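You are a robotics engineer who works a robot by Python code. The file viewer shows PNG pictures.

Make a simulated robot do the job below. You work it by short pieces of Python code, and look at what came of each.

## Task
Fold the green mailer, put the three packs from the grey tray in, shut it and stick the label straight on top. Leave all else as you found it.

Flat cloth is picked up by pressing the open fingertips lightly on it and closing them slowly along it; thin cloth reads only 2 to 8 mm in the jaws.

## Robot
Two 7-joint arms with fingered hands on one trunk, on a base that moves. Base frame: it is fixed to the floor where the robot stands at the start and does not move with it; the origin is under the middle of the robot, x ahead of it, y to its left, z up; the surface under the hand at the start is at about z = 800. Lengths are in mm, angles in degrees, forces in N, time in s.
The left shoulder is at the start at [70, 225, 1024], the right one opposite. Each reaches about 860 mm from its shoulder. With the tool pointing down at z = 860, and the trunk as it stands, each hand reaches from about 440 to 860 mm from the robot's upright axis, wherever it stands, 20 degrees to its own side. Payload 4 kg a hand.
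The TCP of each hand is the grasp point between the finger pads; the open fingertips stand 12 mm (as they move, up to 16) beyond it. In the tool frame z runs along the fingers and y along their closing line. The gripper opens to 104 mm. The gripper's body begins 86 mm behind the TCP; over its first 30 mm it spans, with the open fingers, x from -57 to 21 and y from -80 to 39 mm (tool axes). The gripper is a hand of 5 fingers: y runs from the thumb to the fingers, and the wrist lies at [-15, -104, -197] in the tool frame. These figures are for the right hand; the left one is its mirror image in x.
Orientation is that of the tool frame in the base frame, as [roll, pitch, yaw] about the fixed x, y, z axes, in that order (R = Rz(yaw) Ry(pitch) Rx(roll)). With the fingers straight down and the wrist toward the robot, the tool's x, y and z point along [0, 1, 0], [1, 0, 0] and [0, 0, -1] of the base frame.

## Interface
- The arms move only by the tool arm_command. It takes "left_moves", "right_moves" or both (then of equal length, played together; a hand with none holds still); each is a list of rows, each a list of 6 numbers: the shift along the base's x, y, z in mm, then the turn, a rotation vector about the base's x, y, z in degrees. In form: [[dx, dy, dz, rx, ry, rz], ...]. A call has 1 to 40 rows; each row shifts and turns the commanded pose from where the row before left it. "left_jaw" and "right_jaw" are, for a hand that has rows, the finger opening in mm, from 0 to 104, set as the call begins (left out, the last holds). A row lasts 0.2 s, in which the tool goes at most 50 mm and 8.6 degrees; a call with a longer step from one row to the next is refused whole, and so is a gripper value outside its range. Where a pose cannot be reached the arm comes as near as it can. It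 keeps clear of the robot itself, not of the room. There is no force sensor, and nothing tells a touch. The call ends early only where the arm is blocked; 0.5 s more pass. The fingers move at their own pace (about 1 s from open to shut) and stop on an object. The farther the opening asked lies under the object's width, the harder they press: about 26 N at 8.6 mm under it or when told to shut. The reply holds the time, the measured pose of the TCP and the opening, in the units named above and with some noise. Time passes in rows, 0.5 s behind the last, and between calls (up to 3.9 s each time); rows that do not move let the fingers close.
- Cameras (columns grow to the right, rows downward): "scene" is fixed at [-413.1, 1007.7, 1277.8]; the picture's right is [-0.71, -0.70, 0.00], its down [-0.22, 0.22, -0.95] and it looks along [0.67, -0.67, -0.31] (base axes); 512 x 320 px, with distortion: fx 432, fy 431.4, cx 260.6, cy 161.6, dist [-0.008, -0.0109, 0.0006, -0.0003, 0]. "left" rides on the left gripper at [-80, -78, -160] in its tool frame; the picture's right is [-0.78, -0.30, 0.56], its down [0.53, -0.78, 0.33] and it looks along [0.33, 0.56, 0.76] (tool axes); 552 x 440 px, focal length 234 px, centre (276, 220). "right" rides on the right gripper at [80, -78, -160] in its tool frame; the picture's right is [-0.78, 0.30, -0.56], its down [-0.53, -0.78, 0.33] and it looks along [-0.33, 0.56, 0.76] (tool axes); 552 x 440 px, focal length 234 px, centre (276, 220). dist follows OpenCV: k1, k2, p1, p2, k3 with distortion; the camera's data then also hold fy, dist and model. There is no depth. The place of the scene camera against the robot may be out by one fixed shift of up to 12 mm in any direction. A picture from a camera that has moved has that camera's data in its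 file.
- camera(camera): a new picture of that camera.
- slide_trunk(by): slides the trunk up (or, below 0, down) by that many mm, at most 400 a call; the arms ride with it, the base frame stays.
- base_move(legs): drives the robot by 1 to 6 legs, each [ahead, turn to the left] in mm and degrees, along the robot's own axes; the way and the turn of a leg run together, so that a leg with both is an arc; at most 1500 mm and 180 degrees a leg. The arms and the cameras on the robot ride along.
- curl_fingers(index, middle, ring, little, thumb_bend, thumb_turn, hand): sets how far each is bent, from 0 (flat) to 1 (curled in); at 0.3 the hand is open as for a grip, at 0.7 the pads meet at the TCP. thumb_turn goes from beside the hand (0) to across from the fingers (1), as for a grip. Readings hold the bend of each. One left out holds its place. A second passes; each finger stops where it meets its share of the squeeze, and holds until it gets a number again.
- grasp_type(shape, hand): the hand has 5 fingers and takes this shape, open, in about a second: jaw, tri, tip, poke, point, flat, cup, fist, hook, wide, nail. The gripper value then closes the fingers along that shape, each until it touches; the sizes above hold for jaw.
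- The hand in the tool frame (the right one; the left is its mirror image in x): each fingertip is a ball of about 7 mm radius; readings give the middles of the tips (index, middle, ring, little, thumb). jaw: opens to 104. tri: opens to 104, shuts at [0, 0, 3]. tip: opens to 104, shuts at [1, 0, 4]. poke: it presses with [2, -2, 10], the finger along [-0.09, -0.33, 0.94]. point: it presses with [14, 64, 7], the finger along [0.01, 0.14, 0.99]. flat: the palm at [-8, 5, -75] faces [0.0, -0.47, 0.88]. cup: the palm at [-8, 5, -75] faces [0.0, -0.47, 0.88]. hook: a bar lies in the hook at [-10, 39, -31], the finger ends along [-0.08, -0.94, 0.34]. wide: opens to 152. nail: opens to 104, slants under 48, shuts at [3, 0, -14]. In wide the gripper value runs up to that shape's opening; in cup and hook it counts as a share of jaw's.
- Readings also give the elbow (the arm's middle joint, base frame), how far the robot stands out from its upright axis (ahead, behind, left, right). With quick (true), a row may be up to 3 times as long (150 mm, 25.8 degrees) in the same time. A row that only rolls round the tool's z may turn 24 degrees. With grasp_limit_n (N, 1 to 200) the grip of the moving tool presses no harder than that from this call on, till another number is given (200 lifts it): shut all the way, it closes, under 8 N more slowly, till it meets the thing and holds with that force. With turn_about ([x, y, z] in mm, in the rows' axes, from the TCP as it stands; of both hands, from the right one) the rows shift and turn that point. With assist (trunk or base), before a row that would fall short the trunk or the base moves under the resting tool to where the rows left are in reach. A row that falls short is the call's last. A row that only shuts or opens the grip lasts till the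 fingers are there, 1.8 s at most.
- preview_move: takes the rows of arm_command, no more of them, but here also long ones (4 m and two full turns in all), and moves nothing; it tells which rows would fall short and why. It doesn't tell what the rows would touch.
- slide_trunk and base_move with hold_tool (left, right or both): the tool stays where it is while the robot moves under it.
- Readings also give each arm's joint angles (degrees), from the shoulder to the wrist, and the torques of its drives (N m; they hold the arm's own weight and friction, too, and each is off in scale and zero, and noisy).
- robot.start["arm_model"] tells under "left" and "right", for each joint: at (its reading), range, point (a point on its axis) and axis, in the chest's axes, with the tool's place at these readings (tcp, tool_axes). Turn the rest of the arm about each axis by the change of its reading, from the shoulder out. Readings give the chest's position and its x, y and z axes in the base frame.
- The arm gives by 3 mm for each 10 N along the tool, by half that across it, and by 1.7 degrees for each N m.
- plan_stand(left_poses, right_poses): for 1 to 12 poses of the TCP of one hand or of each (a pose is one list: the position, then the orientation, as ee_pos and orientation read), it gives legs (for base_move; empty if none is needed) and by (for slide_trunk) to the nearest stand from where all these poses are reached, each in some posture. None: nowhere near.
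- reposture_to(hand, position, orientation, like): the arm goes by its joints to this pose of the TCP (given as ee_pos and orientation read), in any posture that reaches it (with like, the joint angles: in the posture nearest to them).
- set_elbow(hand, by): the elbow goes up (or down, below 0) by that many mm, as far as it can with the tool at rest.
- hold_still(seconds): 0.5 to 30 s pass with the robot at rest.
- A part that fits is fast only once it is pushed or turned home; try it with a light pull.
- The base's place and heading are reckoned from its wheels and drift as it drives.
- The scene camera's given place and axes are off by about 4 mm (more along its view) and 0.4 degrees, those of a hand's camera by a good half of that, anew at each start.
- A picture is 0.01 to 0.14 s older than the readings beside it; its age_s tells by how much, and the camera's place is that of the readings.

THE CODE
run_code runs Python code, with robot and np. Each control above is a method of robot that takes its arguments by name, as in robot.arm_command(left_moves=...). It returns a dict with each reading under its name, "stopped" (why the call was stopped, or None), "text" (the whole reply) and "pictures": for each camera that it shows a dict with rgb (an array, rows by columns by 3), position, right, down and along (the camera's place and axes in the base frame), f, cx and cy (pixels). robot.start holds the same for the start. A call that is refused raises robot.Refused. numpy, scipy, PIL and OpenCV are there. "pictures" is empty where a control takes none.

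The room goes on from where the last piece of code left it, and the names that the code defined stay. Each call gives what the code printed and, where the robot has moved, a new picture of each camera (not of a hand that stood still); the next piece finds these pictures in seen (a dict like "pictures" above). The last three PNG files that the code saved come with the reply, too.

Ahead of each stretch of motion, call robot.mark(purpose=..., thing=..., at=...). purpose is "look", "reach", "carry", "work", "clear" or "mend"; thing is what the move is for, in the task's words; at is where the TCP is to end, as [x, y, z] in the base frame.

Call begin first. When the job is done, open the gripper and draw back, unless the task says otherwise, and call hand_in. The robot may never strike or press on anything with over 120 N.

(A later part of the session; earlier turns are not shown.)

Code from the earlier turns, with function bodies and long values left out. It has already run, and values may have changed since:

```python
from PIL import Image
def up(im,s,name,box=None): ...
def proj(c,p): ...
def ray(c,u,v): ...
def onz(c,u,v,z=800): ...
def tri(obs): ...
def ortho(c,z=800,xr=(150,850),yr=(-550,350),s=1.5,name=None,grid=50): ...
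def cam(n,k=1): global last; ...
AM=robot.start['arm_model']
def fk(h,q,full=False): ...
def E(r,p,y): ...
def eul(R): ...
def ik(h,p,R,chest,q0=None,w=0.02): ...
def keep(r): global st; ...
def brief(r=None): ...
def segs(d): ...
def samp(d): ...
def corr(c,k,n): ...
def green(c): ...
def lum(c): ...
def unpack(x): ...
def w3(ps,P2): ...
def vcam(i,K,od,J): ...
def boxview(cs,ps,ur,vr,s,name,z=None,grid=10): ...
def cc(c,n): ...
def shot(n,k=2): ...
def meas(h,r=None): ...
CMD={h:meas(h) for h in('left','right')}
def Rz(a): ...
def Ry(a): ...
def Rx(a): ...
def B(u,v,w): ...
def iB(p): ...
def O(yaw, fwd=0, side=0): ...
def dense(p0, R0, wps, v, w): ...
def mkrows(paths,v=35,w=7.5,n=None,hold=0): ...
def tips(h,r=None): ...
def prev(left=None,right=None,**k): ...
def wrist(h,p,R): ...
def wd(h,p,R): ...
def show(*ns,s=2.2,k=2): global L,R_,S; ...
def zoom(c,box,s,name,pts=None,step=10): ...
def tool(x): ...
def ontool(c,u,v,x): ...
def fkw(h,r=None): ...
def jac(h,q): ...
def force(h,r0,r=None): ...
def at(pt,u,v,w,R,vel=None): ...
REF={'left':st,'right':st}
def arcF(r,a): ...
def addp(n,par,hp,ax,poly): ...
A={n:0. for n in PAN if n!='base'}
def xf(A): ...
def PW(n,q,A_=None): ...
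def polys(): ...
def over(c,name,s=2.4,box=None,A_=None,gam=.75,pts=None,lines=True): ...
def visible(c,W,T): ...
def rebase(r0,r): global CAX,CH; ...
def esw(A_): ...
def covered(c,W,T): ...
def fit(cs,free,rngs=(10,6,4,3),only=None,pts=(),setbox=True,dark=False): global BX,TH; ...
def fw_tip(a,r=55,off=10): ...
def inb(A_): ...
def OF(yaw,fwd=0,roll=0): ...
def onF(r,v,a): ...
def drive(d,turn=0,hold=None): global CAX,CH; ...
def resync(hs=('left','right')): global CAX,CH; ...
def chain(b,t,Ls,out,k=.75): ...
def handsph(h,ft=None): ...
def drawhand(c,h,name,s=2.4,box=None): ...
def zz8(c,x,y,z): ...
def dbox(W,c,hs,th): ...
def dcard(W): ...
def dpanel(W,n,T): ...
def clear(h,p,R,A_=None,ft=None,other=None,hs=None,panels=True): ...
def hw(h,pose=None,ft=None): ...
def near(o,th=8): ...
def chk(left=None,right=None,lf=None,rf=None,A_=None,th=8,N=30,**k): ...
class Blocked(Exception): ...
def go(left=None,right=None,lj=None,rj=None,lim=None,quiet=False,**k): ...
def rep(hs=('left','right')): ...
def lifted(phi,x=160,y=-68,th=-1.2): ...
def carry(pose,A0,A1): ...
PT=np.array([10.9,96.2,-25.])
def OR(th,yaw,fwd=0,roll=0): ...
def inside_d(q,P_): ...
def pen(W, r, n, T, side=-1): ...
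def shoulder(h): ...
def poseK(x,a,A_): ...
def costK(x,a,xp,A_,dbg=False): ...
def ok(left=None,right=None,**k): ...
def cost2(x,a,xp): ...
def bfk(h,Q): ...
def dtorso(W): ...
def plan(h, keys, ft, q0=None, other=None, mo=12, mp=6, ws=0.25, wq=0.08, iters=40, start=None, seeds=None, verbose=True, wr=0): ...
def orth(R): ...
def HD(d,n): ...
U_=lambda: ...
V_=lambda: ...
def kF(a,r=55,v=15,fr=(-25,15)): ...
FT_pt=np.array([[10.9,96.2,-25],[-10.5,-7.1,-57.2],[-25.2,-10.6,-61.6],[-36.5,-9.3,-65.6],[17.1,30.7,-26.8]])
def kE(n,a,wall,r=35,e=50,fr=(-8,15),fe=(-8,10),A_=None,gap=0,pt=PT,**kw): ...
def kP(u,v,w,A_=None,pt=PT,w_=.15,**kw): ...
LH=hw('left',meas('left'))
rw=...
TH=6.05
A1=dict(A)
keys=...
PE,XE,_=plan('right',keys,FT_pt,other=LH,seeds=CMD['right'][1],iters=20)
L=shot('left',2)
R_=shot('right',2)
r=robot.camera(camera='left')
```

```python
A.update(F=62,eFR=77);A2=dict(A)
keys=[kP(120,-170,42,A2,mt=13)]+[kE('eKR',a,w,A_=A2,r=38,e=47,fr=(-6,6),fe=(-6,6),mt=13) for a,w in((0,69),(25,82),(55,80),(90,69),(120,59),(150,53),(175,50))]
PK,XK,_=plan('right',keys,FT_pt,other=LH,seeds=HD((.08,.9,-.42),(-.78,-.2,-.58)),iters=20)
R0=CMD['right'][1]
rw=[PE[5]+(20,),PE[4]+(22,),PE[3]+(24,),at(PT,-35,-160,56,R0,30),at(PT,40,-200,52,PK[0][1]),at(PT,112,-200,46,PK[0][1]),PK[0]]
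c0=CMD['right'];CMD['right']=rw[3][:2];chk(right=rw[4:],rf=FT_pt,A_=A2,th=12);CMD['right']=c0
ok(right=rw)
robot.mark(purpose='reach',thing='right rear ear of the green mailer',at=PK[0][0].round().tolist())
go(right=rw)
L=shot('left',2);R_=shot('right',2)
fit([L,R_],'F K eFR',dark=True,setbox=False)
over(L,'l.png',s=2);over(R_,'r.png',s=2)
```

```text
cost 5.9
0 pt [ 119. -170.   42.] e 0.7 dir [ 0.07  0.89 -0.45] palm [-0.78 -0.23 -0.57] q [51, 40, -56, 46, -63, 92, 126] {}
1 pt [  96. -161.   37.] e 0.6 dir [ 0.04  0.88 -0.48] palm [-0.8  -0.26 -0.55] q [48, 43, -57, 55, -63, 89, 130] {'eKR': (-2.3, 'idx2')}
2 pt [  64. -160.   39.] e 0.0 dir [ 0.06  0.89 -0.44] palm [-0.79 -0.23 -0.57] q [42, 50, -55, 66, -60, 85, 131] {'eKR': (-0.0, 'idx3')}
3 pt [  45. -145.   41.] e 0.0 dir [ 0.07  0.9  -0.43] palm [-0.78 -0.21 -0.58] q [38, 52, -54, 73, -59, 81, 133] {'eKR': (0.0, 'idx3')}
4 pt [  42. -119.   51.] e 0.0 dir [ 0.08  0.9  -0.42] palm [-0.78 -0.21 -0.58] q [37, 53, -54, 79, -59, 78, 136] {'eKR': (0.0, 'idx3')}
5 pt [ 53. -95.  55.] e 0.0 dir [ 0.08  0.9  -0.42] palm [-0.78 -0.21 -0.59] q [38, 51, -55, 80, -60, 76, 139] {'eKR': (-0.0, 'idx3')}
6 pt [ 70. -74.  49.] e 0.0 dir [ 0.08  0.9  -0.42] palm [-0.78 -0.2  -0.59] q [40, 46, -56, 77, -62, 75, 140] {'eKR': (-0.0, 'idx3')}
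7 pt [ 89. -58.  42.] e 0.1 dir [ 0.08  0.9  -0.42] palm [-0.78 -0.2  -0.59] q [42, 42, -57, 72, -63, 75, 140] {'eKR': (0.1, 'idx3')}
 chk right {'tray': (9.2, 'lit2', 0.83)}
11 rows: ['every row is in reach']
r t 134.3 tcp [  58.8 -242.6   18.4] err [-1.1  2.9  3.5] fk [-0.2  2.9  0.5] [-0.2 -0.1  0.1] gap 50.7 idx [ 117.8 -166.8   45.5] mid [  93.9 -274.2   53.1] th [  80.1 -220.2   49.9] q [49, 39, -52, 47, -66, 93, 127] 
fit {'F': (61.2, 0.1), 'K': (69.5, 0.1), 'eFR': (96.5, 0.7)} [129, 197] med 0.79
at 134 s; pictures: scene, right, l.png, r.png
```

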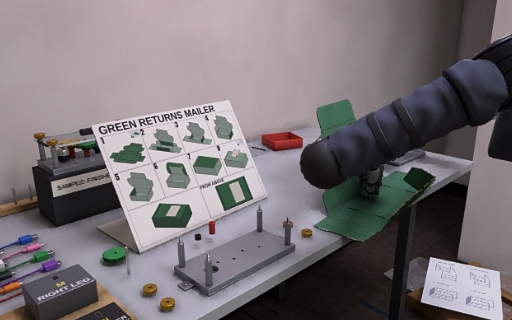

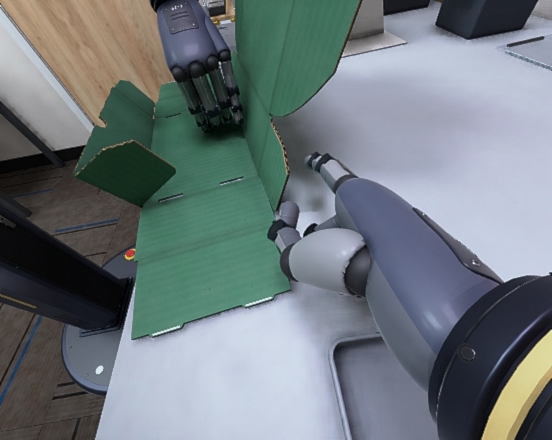

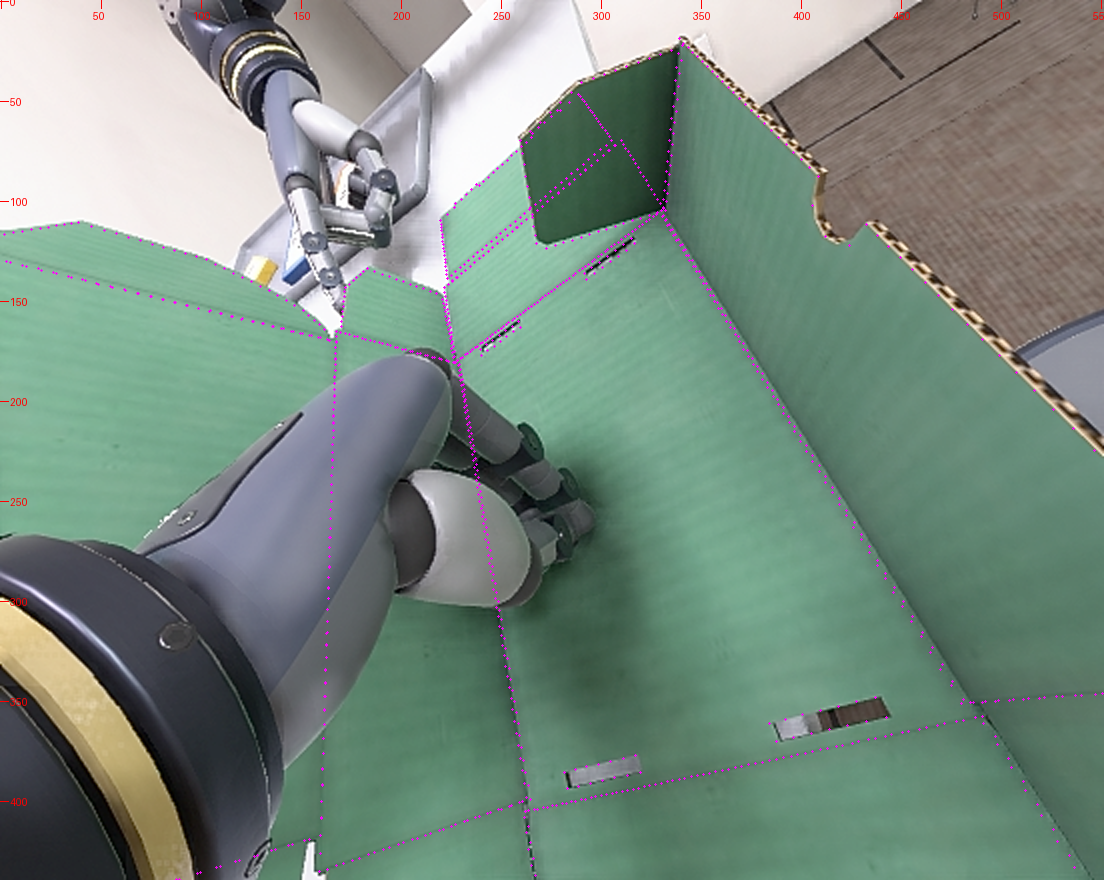

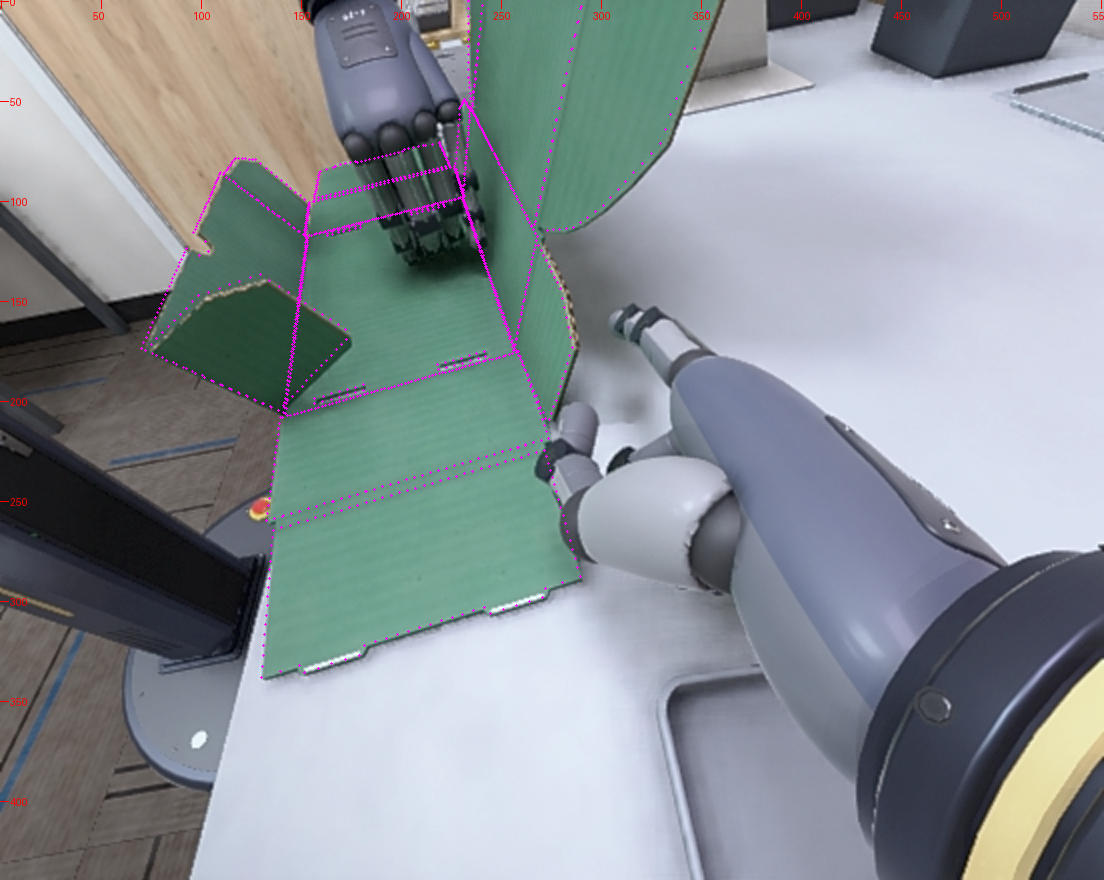

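```python
A2=dict(A)
keys=[kE('eKR',a,w,A_=A2,r=36,e=47,fr=(-6,6),fe=(-6,6),mt=12) for a,w in((0,69),(25,82),(55,80),(90,69),(120,59),(145,53),(166,50))]
PK,XK,_=plan('right',keys,FT_pt,other=LH,seeds=CMD['right'][1],iters=20)
ok(right=PK,v=16)
robot.mark(purpose='work',thing='right rear ear of the green mailer (fold)',at=PK[-1][0].round().tolist())
go(right=PK,v=16,hold=5)
L=shot('left',2);R_=shot('right',2);A.update(K=50,eKR=160)
fit([L,R_],'F K eFR eKR',dark=True,setbox=False)
over(L,'l.png',s=2);over(R_,'r.png',s=2)
```

```text
cost 6.0
0 pt [  96. -162.   35.] e 0.7 dir [ 0.07  0.88 -0.48] palm [-0.79 -0.25 -0.56] q [45, 44, -53, 57, -65, 89, 131] {'eKR': (-2.7, 'idx2')}
1 pt [  65. -158.   37.] e 0.0 dir [ 0.06  0.89 -0.46] palm [-0.78 -0.24 -0.57] q [40, 48, -51, 66, -63, 86, 132] {'eKR': (0.0, 'idx3')}
2 pt [  46. -144.   40.] e 0.0 dir [ 0.06  0.89 -0.45] palm [-0.78 -0.24 -0.57] q [36, 51, -50, 74, -62, 83, 135] {'eKR': (0.0, 'idx3')}
3 pt [  41. -119.   49.] e 0.0 dir [ 0.07  0.89 -0.45] palm [-0.78 -0.23 -0.57] q [36, 52, -50, 79, -63, 80, 139] {'eKR': (-0.0, 'idx3')}
4 pt [ 51. -95.  53.] e 0.0 dir [ 0.07  0.89 -0.45] palm [-0.78 -0.23 -0.57] q [37, 50, -51, 80, -64, 78, 142] {'eKR': (-0.0, 'idx3')}
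5 pt [ 66. -77.  48.] e 0.0 dir [ 0.07  0.89 -0.45] palm [-0.78 -0.23 -0.57] q [39, 46, -52, 78, -66, 78, 143] {'eKR': (0.0, 'idx3')}
6 pt [ 79. -67.  40.] e 0.0 dir [ 0.07  0.89 -0.45] palm [-0.79 -0.23 -0.57] q [40, 43, -53, 74, -67, 78, 142] {'eKR': (0.0, 'idx3')}
12 rows: ['every row is in reach']
r t 138.2 tcp [  17.9 -140.9   13.5] err [-1.1  1.2  0.6] fk [-1.   2.4 -1.3] [0.1 0.1 0.2] gap 46.2 idx [ 66.1 -64.3  41.5] mid [  53.  -172.6   47.9] th [  39.3 -118.6   45.1] q [39, 42, -52, 74, -68, 78, 142] 
fit {'F': (61.2, 0.1), 'K': (50.9, 0.1), 'eFR': (96.5, 0.7), 'eKR': (95.1, 53.0)} [104, 177] med 0.51
at 138 s; pictures: scene, right, l.png, r.png
```

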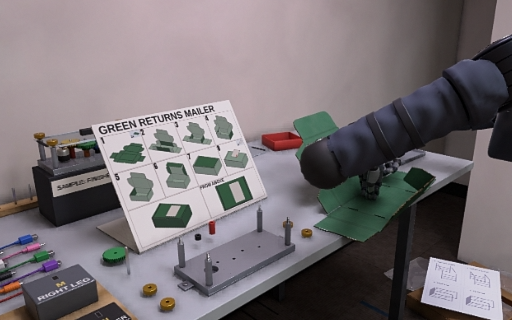

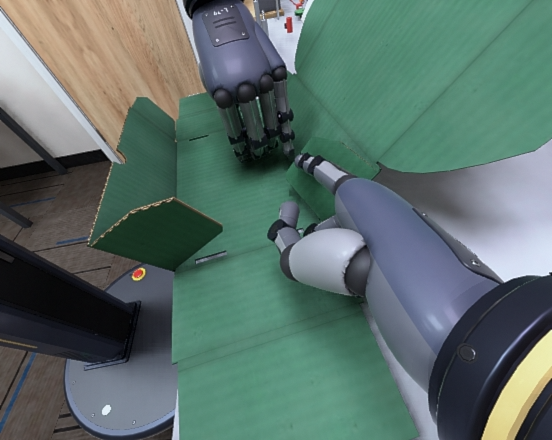

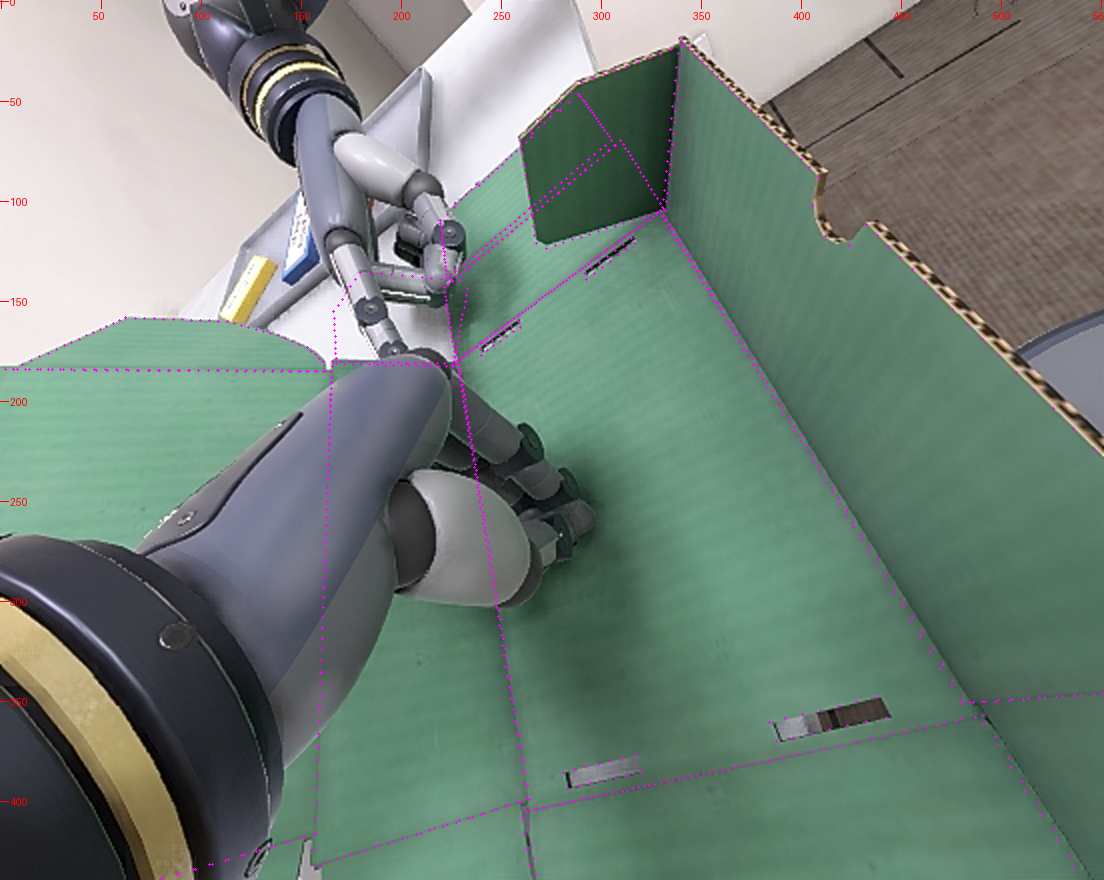

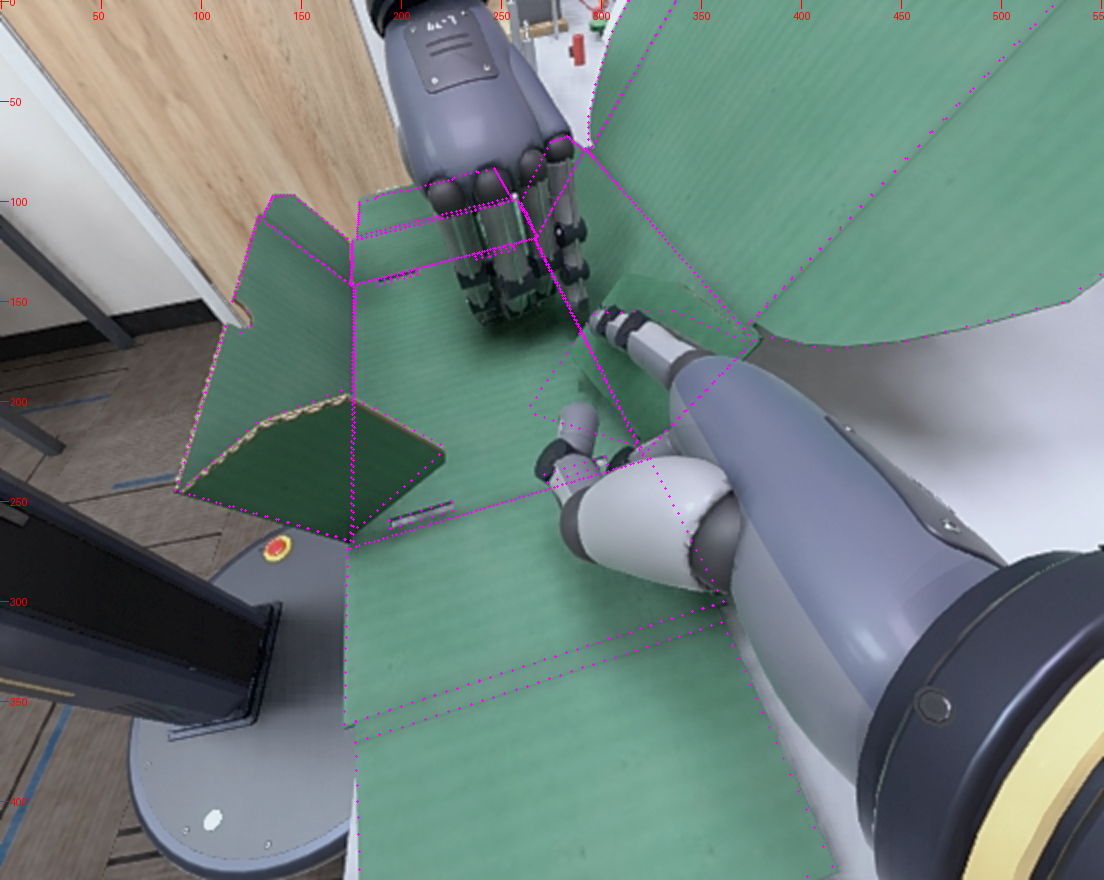

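```python
print(st['right_fingertips'],st['right_bend'])
R_=shot('right',3)
ims=[]
for a in(140,150,160):
    A['eKR']=a;over(R_,'t.png',s=4,box=(270,110,400,240));ims.append(np.array(Image.open('t.png')))
over(R_,'t.png',s=4,box=(270,110,400,240),lines=False);ims.append(np.array(Image.open('t.png')))
Image.fromarray(np.vstack([np.hstack(ims[:2]),np.hstack(ims[2:])])).save('r.png')
```

```text
[[19.3, 90.8, -18.9], [-10.5, -7.1, -57.2], [-25.2, -10.6, -61.6], [-36.5, -9.3, -65.6], [17.1, 30.7, -26.8]] [0.03, 1.0, 1.0, 0.99, 0.99, 0.87]
at 138 s; pictures: t.png, r.png
```

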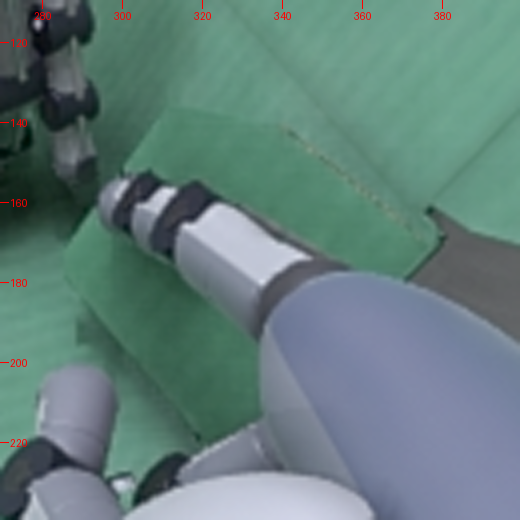

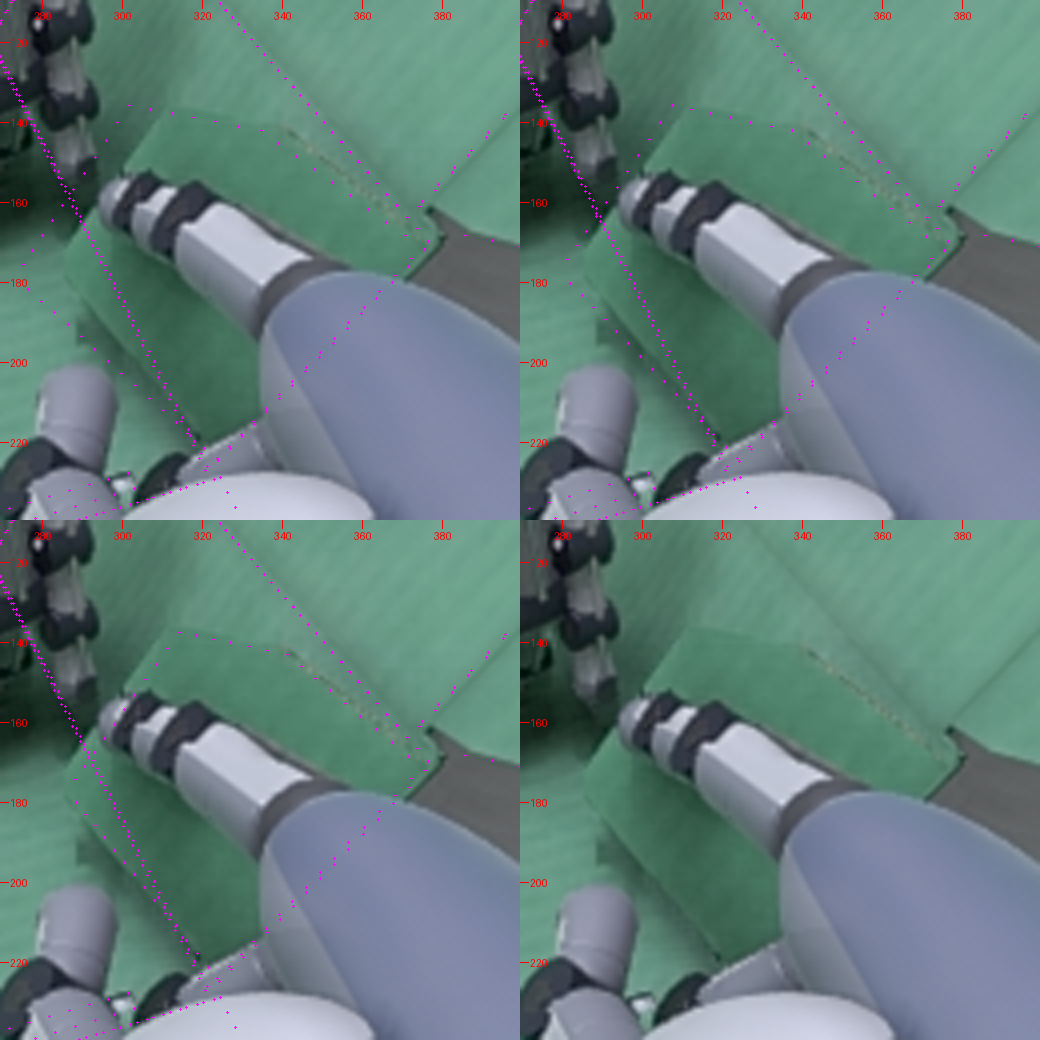

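```python
mir=np.array([-1,1,1.]);PTL=np.array(PT)*mir;FT_ptL=FT_pt*mir
FT_bkR=np.array([[6,7,4],[-11,7,4],[-27,8,0],[-42,10,-12],[0,-8,3.]])
A3={**A,'F':61.5,'K':69.5,'eKR':86,'eFR':96}
HR=(B(2,-22,1.5),O(175,0,0));RH=hw('right',(B(2,-22,11),HR[1]),FT_bkR)
print(near(clear('right',B(2,-22,11),HR[1],A3,ft=FT_bkR),15))
keys=[kP(120,170,44,A3,pt=PTL,mt=13)]+[kE('eKL',a,w,A_=A3,r=36,e=47,fr=(-6,6),fe=(-6,6),mt=12,pt=PTL) for a,w in((0,69),(25,82),(55,80),(90,69),(120,59),(145,53),(166,50))]
PKL,XKL,_=plan('left',keys,FT_ptL,other=RH,seeds=HD((.08,-.89,-.45),(-.78,.2,-.58)),q0=[45,44,-53,57,65,-89,-40],iters=20)
A4={**A3,'eKL':86}
keys=[kP(-128,165,48,A4,pt=PTL,mt=13)]+[kE('eFL',a,w,A_=A4,r=38,e=47,fr=(-6,6),fe=(-6,6),mt=12,pt=PTL) for a,w in((0,62),(25,76),(55,74),(90,62),(120,52),(145,46),(163,44))]
PFL,XFL,_=plan('left',keys,FT_ptL,other=RH,seeds=HD((.2,-.88,-.42),(-.75,.15,-.62)),q0=XKL[-1],iters=20)
print(AM['left']['range'],st['left_joint angles'])
```

```text
{'table': (2.2, 'idx3'), 'base': (-0.3, 'idx3')}
cost 9.5
0 pt [119. 170.  44.] e 0.7 dir [ 0.07 -0.79 -0.61] palm [-0.78  0.34 -0.53] q [29, 48, -35, 89, 96, -78, -18] {}
1 pt [ 96. 163.  35.] e 0.8 dir [ 0.05 -0.78 -0.62] palm [-0.79  0.35 -0.5 ] q [28, 51, -39, 93, 98, -75, -16] {'eKL': (-3.3, 'idx2')}
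2 pt [ 67. 153.  41.] e 0.0 dir [ 0.05 -0.82 -0.57] palm [-0.77  0.33 -0.54] q [19, 50, -31, 99, 96, -74, -17] {'eKL': (0.0, 'idx3')}
3 pt [ 48. 143.  43.] e 0.0 dir [ 0.05 -0.84 -0.54] palm [-0.76  0.32 -0.56] q [15, 50, -30, 102, 97, -71, -18] {'eKL': (0.0, 'idx3')}
4 pt [ 43. 119.  47.] e 0.0 dir [ 0.06 -0.86 -0.51] palm [-0.76  0.3  -0.58] q [15, 48, -31, 103, 96, -69, -17] {'eKL': (0.0, 'idx3')}
5 pt [52. 96. 50.] e 0.0 dir [ 0.06 -0.87 -0.49] palm [-0.75  0.28 -0.59] q [17, 45, -32, 102, 94, -69, -15] {'eKL': (0.0, 'idx3')}
6 pt [66. 79. 47.] e 0.0 dir [ 0.07 -0.87 -0.48] palm [-0.75  0.27 -0.6 ] q [19, 42, -34, 99, 92, -68, -15] {'eKL': (0.0, 'idx3')}
7 pt [78. 68. 38.] e 0.0 dir [ 0.08 -0.88 -0.48] palm [-0.75  0.26 -0.6 ] q [21, 39, -35, 96, 91, -68, -16] {'eKL': (0.0, 'idx3')}
cost 16.2
0 pt [-128.  165.   48.] e 0.2 dir [ 0.2  -0.88 -0.42] palm [-0.76  0.13 -0.64] q [-45, 59, -1, 129, 99, -45, -32] {}
1 pt [-96. 163.  22.] e 1.2 dir [ 0.21 -0.88 -0.44] palm [-0.76  0.14 -0.63] q [-34, 56, -8, 122, 97, -48, -30] {'eFL': (-4.1, 'idx2')}
2 pt [-70. 157.  38.] e 0.0 dir [ 0.2  -0.88 -0.42] palm [-0.76  0.13 -0.64] q [-27, 55, -9, 122, 98, -51, -27] {'eFL': (0.0, 'idx3')}
3 pt [-50. 145.  45.] e 0.0 dir [ 0.2  -0.88 -0.42] palm [-0.76  0.13 -0.64] q [-20, 54, -13, 121, 95, -53, -22] {'eFL': (-0.0, 'idx3')}
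4 pt [-48. 119.  55.] e 0.0 dir [ 0.2  -0.88 -0.42] palm [-0.76  0.13 -0.64] q [-16, 52, -16, 123, 90, -53, -16] {'eFL': (0.0, 'idx3')}
5 pt [-59.  95.  57.] e 0.0 dir [ 0.2  -0.88 -0.42] palm [-0.76  0.13 -0.64] q [-15, 49, -19, 126, 84, -53, -11] {'eFL': (0.0, 'idx3')}
6 pt [-73.  77.  50.] e 0.0 dir [ 0.2  -0.88 -0.42] palm [-0.76  0.13 -0.64] q [-16, 47, -22, 127, 79, -52, -8] {'eFL': (0.0, 'idx3')}
7 pt [-80.  74.  37.] e 0.1 dir [ 0.2  -0.88 -0.44] palm [-0.76  0.14 -0.64] q [-17, 46, -23, 127, 76, -51, -8] {'eFL': (-0.0, 'idx3')}
[[-66.0, 170.0], [-23.0, 147.0], [-147.0, 147.0], [2.0, 144.0], [-164.0, 164.0], [-115.0, 115.0], [-172.0, 172.0]] [54.0, 32.0, -80.9, 104.7, 64.1, -50.2, -9.8]
at 138 s; pictures: none, as the robot has not moved
```

```python
p,R=CMD['right']
go(right=[(p+Rz(TH)@[6,2,-1],R)],v=6,hold=3)
R0=CMD['right'][1];RL=PKL[0][1]
rw=[PK[5]+(20,),PK[4]+(22,),PK[3]+(24,),at(PT,28,-130,95,R0,30),(B(0,-120,115),O(165,8)),(B(2,-40,100),O(175,0))]
lw=[(CMD['left'][0]+[0,0,1],CMD['left'][1],.3),(B(18,35,90),O(5,0),30),(B(10,150,115),O(-5,0,-8)),at(PTL,65,200,90,RL)]
A.update(K=69.5,eKR=86)
c0=dict(CMD);CMD['right']=rw[2][:2];CMD['left']=lw[0][:2];chk(right=rw[3:],left=lw[1:],A_=A3,th=14);CMD.update(c0)
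print(near(clear('left',*lw[-1][:2],A3,ft=FT_ptL),25))
ok(right=rw,left=lw)
robot.mark(purpose='reach',thing='base and left rear ear of the green mailer',at=lw[-1][0].round().tolist())
REF.clear();go(right=rw,left=lw)
keep(robot.curl_fingers(index=0,middle=1,ring=1,little=1,thumb_bend=.99,thumb_turn=.87,hand='left'))
keep(robot.curl_fingers(index=.7,middle=.7,ring=.7,little=.7,thumb_bend=.7,thumb_turn=1,hand='right'))
print(st['left_fingertips'],st['right_fingertips'],st['right_bend'])
L=shot('left',2);R_=shot('right',2)
fit([L,R_],'x y th F K eFR eKR',dark=True)
over(L,'l.png',s=2);over(R_,'r.png',s=2)
```

```text
r t 140.5 tcp [  22.9 -139.7   11.3] err [-2.   0.3 -0.6] fk [-1.3 -0.2 -2. ] [0.1 0.1 0.2] gap 42.9 idx [ 70.2 -65.6  36.9] mid [  58.1 -171.5   45.7] th [  44.3 -117.4   42.9] q [40, 42, -53, 73, -68, 79, 142] 
 chk left {'table': (-5.4, 'mid3', 0.0), 'base': (-7.9, 'mid3', 0.0), 'K': (2.0, 'lit3', 0.0)}
 chk right {'eKR': (-2.7, 'idx3', 0.0)}
{}
17 rows: ['every row is in reach']
l t 145.8 tcp [  8.  279.1  78.4] err [2.5 0.  0.8] fk [1.9 0.5 1.3] [ 0.  -0.  -0.2] gap 0.0 idx [  3.4 272.   78.6] mid [ 14.3 283.   68.9] th [  8.8 280.4  77. ] q [50, 71, -70, 104, 118, -60, -21] 
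r t 145.8 tcp [  1.3 -38.  100.5] err [-0.9  1.9  0.5] fk [-0.6  2.5 -0.2] [-0.2 -0.2  0.1] gap 50.6 idx [ -2.1  58.6 124.7] mid [ 11.  -45.8 157.8] th [-13.2  -5.9 127.1] q [48, 42, -57, 115, -98, 72, 148] 
[[-10.8, 85.6, -13.6], [8.9, -19.0, -40.5], [23.1, -23.2, -44.5], [33.4, -16.4, -27.8], [-16.0, 34.8, -32.3]] [[9.7, 56.1, 3.0], [-8.9, -5.2, -30.9], [-24.8, -7.1, -34.6], [-36.8, -7.0, -43.3], [1.5, -2.1, -0.1]] [0.34, 0.85, 0.84, 0.85, 0.75, 1.0]
fit {'x': (136.2, 0.1), 'y': (-40.2, 0.2), 'th': (6.1, 0.0), 'F': (64.0, 0.2), 'K': (55.5, 0.1), 'eFR': (97.1, 1.6), 'eKR': (92.9, 0.6)} [161, 196] med 0.53
at 148 s; pictures: scene, right, left, l.png, r.png
```

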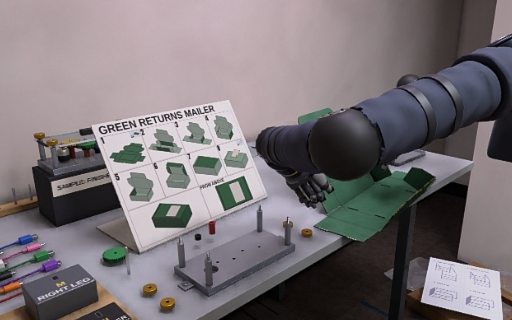

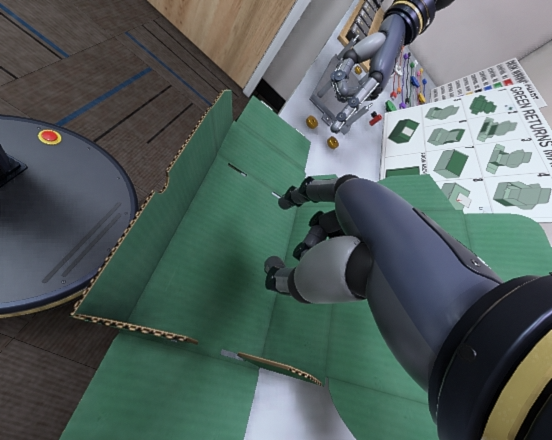

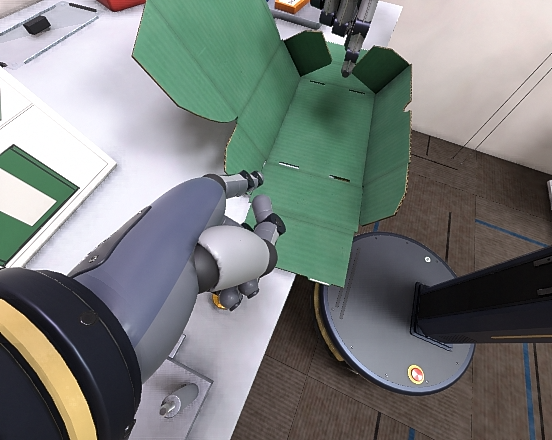

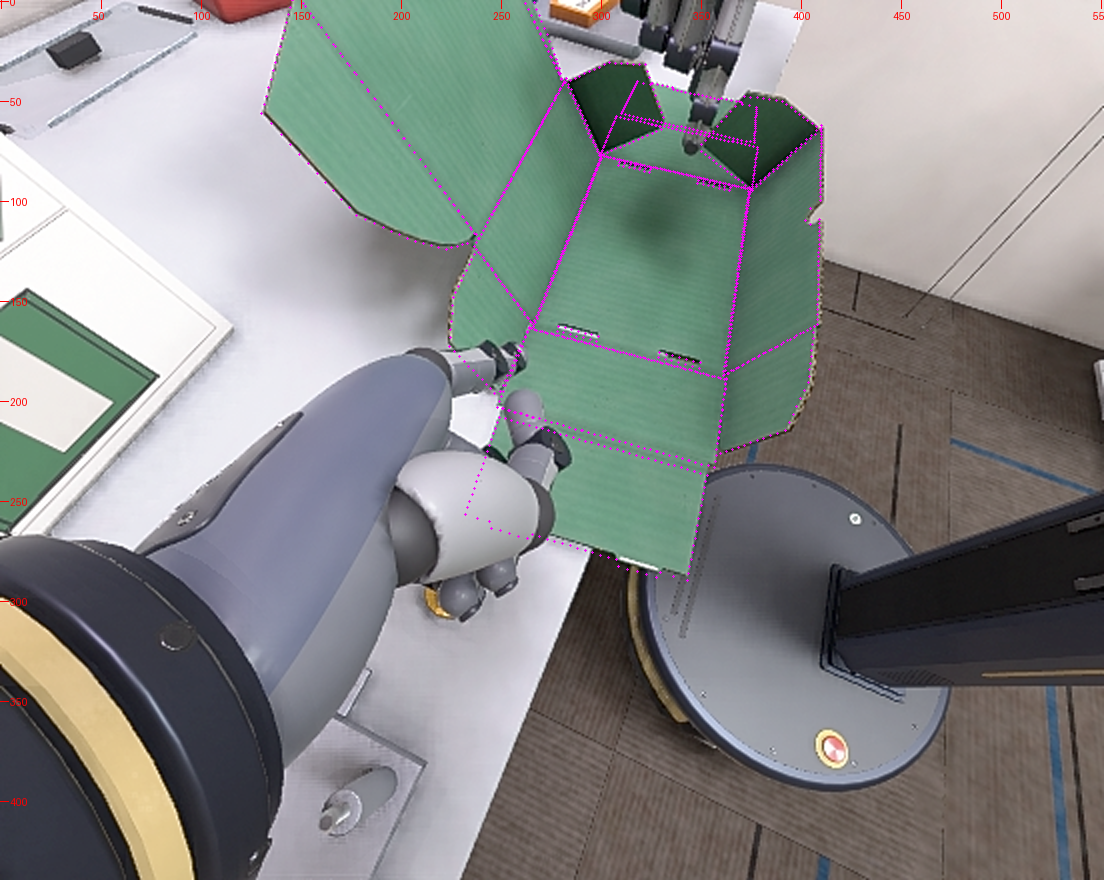

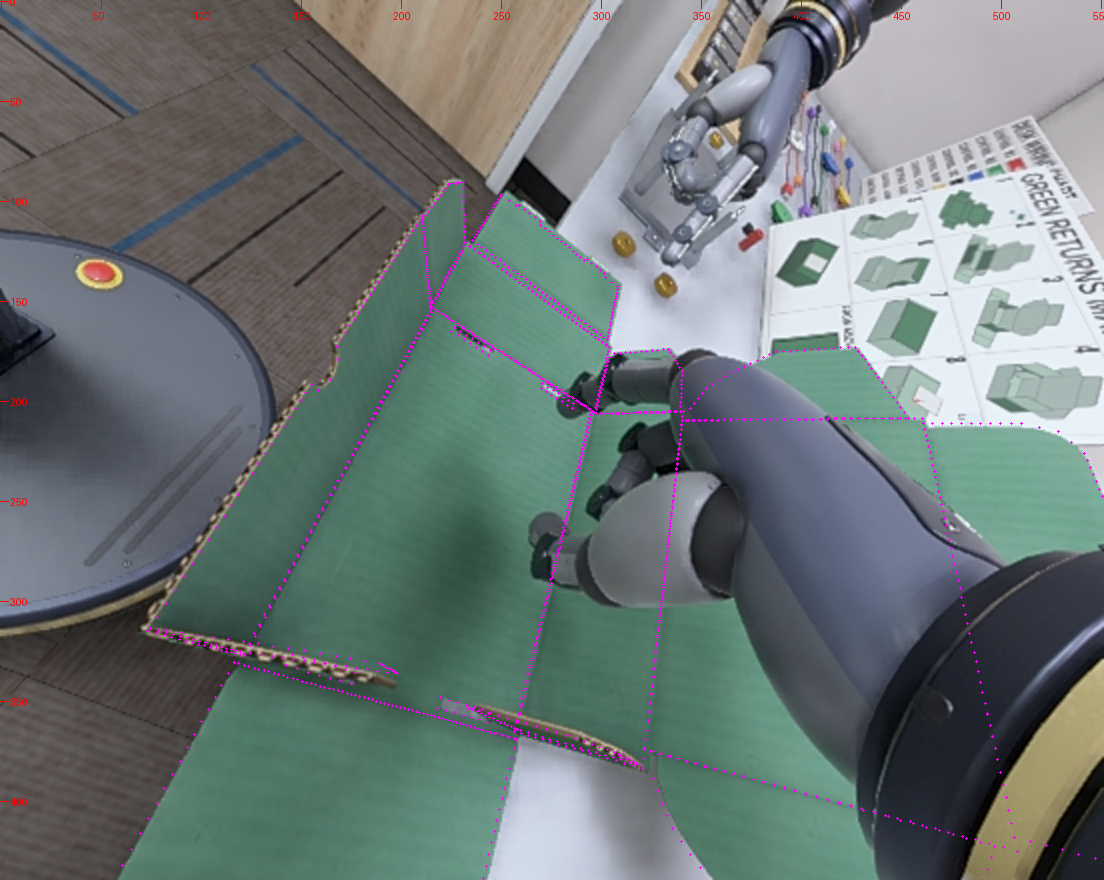

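```python
A3=dict(A)
RH=hw('right',(B(2,-22,11),HR[1]),FT_bkR);HR=(B(2,-22,1.5),O(175,0,0))
keys=[kP(122,178,30,A3,pt=PTL,mt=9)]+[kE('eKL',a,w,A_=A3,r=r,e=54,fr=(-3,5),fe=(-5,4),mt=8,pt=PTL) for a,w,r in((0,56,30),(25,66,26),(55,64,24),(90,56,22),(120,50,22),(142,46,22),(162,44,22))]
PKL,XKL,_=plan('left',keys,FT_ptL,other=RH,seeds=HD((.0,-.75,-.66),(-.85,.3,-.4)),iters=25)
```

```text
cost 13.6
0 pt [121. 176.  31.] e 2.3 dir [ 0.04 -0.72 -0.69] palm [-0.85  0.34 -0.4 ] q [55, 57, -75, 88, 113, -64, -13] {}
1 pt [100. 168.  22.] e 1.2 dir [ 0.02 -0.73 -0.69] palm [-0.86  0.34 -0.39] q [53, 58, -76, 91, 112, -62, -12] {'eKL': (-4.0, 'idx2')}
2 pt [ 70. 162.  28.] e 0.0 dir [ 0.01 -0.73 -0.68] palm [-0.85  0.35 -0.39] q [51, 61, -76, 98, 111, -60, -10] {'eKL': (0.0, 'idx3')}
3 pt [ 50. 147.  37.] e 0.0 dir [-0.   -0.74 -0.67] palm [-0.85  0.36 -0.39] q [51, 62, -76, 103, 110, -58, -6] {'eKL': (0.0, 'idx3')}
4 pt [ 42. 119.  46.] e 0.0 dir [-0.01 -0.75 -0.67] palm [-0.85  0.36 -0.39] q [52, 60, -76, 106, 108, -57, -2] {'eKL': (0.0, 'idx3')}
5 pt [48. 92. 48.] e 0.0 dir [-0.01 -0.75 -0.66] palm [-0.85  0.35 -0.39] q [53, 56, -77, 105, 106, -56, 2] {'eKL': (0.0, 'idx3')}
6 pt [58. 74. 43.] e 0.0 dir [-0.   -0.75 -0.66] palm [-0.85  0.35 -0.39] q [54, 52, -77, 102, 105, -56, 3] {'eKL': (-0.0, 'idx3')}
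7 pt [69. 62. 32.] e 0.0 dir [ 0.   -0.75 -0.66] palm [-0.85  0.34 -0.4 ] q [54, 49, -78, 99, 104, -55, 3] {'eKL': (0.0, 'idx3')}
at 148 s; pictures: none, as the robot has not moved
```

```python
RL=PKL[0][1]
lw=[at(PTL,105,212,62,RL),at(PTL,124,196,36,RL),PKL[0]]
rw=[(B(2,-22,28),HR[1])]
chk(left=lw,right=rw,lf=FT_ptL,rf=FT_bkR,th=12);ok(left=lw,right=rw,n=6)
go(left=lw,right=rw,n=6);print(st['left_fingertips'],st['right_fingertips'],st['right_bend'])
REF['right']=st
go(right=[HR],v=10);print(st['right_fingertips'])
L=shot('left',2);R_=shot('right',2)
fit([L,R_],'x y th F K eFR eKR',dark=True,setbox=False)
over(L,'l.png',s=2);over(R_,'r.png',s=2)
```

```text
chk left {'gear': (7.1, 'palm', 0.8), 'eKL': (10.4, 'idx3', 1.0)}
 chk right {}
6 rows: ['every row is in reach']
l t 150.0 tcp [ 57.7 250.   37.3] err [ 0.9 -2.5  3.9] fk [1.3 0.2 2.2] [-0.1  0.2 -0.1] gap 48.8 idx [124.  170.9  36.7] mid [ 95.5 272.3  76. ] th [ 89.5 219.4  61.1] q [54, 57, -74, 88, 112, -65, -13] 
r t 150.0 tcp [  1.2 -20.   28.6] err [-1.   1.9  0.6] fk [-0.9  2.  -0.7] [-0.2 -0.2  0.1] gap 1.2 idx [ -4.1 -12.2  25.2] mid [ 11.5 -22.   36.9] th [  0.5 -27.2  25.6] q [42, 38, -61, 109, -105, 65, 144] 
[[-12.4, 98.8, -27.1], [10.0, -7.2, -57.2], [25.2, -10.3, -63.5], [32.2, -19.4, -45.3], [-16.0, 34.8, -32.3]] [[5.9, 7.3, 3.4], [-10.5, -1.2, -8.3], [-26.2, -2.7, -10.9], [-39.3, -3.3, -25.3], [0.0, -7.3, 3.0]] [0.7, 0.75, 0.75, 0.77, 0.7, 1.0]
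r t 151.1 tcp [  2.5 -20.6  10.7] err [0.4 1.4 9.2] fk [0.7 2.2 8.5] [-0.2 -0.7 -0.2] gap 0.4 idx [ -2.7 -12.8   7.2] mid [ 15.1 -14.2   6.4] th [  0.2 -28.1   7.4] q [40, 38, -62, 107, -106, 64, 142] ('F', array([  1.1,   3.2, -21.1]))
[[5.9, 7.3, 3.4], [-11.9, 7.5, 4.4], [-27.2, 8.8, 0.0], [-46.5, 4.3, -15.0], [1.7, -7.7, 3.3]]
fit {'x': (135.5, 0.2), 'y': (-40.6, 0.1), 'th': (6.2, 0.0), 'F': (62.7, 0.2), 'K': (55.0, 0.1), 'eFR': (93.8, 0.5), 'eKR': (92.9, 30.0)} [139, 166] med 0.55
at 151 s; pictures: scene, right, left, l.png, r.png
```

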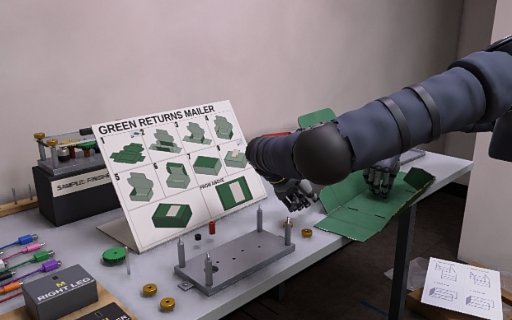

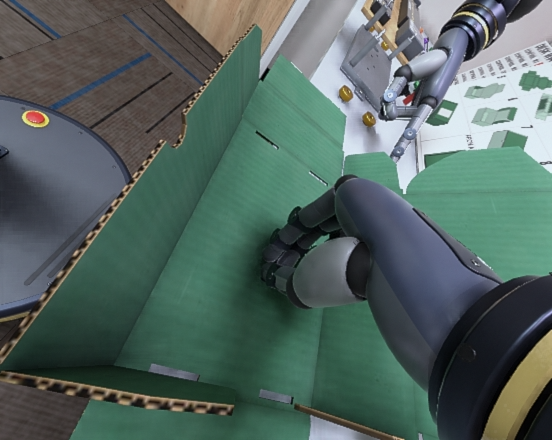

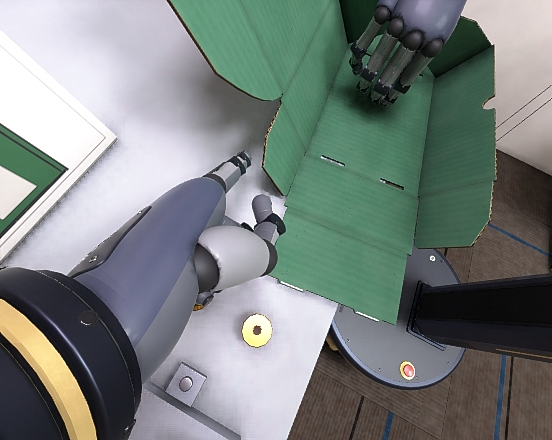

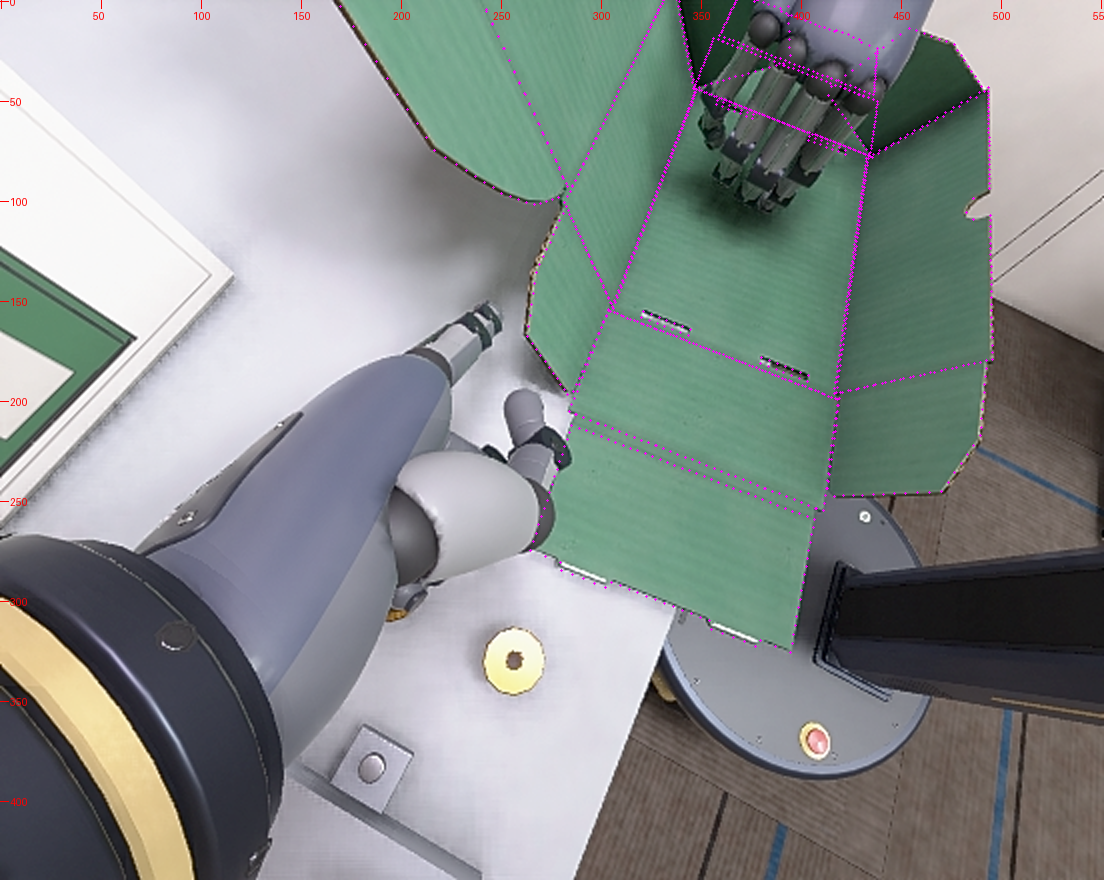

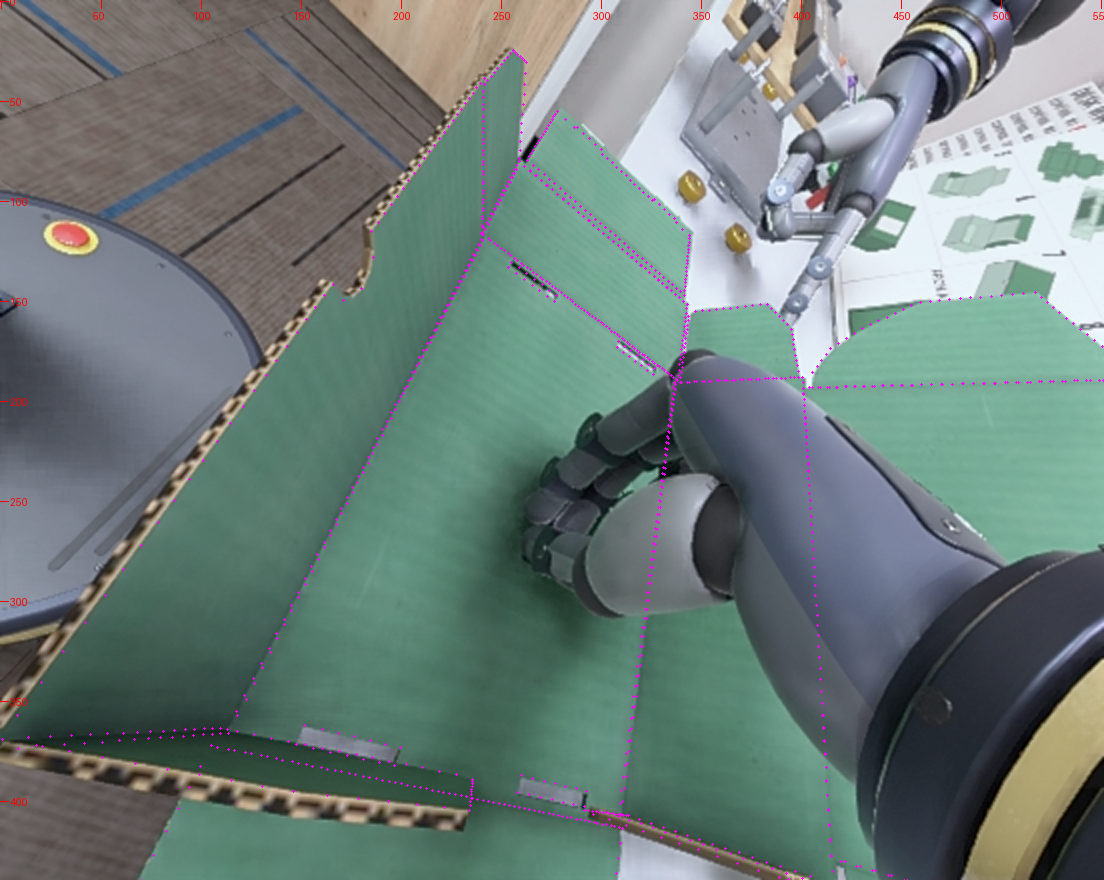

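```python
robot.mark(purpose='work',thing='left rear ear of the green mailer (fold)',at=PKL[-1][0].round().tolist())
lw=PKL[1:];ok(left=lw,v=16)
go(left=lw,v=16,hold=3);print(st['left_fingertips'][0])
L=shot('left',2);R_=shot('right',2);A.update(K=45,eKL=150)
fit([L,R_],'K',dark=True,setbox=False)
over(L,'l.png',s=2);over(R_,'r.png',s=2)
```

```text
12 rows: ['every row is in reach']
l t 155.3 tcp [  7.6 140.6  32.8] err [0.9 0.7 0.5] fk [ 2.5  1.4 -3. ] [-0.2  0.1 -0. ] gap 39.6 idx [56.1 64.3 32.8] mid [ 47.3 164.   70.1] th [ 39.3 110.4  57.2] q [53, 49, -77, 98, 104, -56, 2] 
[-17.4, 87.2, -16.3]
fit {'K': (53.1, 0.3)} [125, 141] med 0.99
at 156 s; pictures: scene, left, l.png, r.png
```

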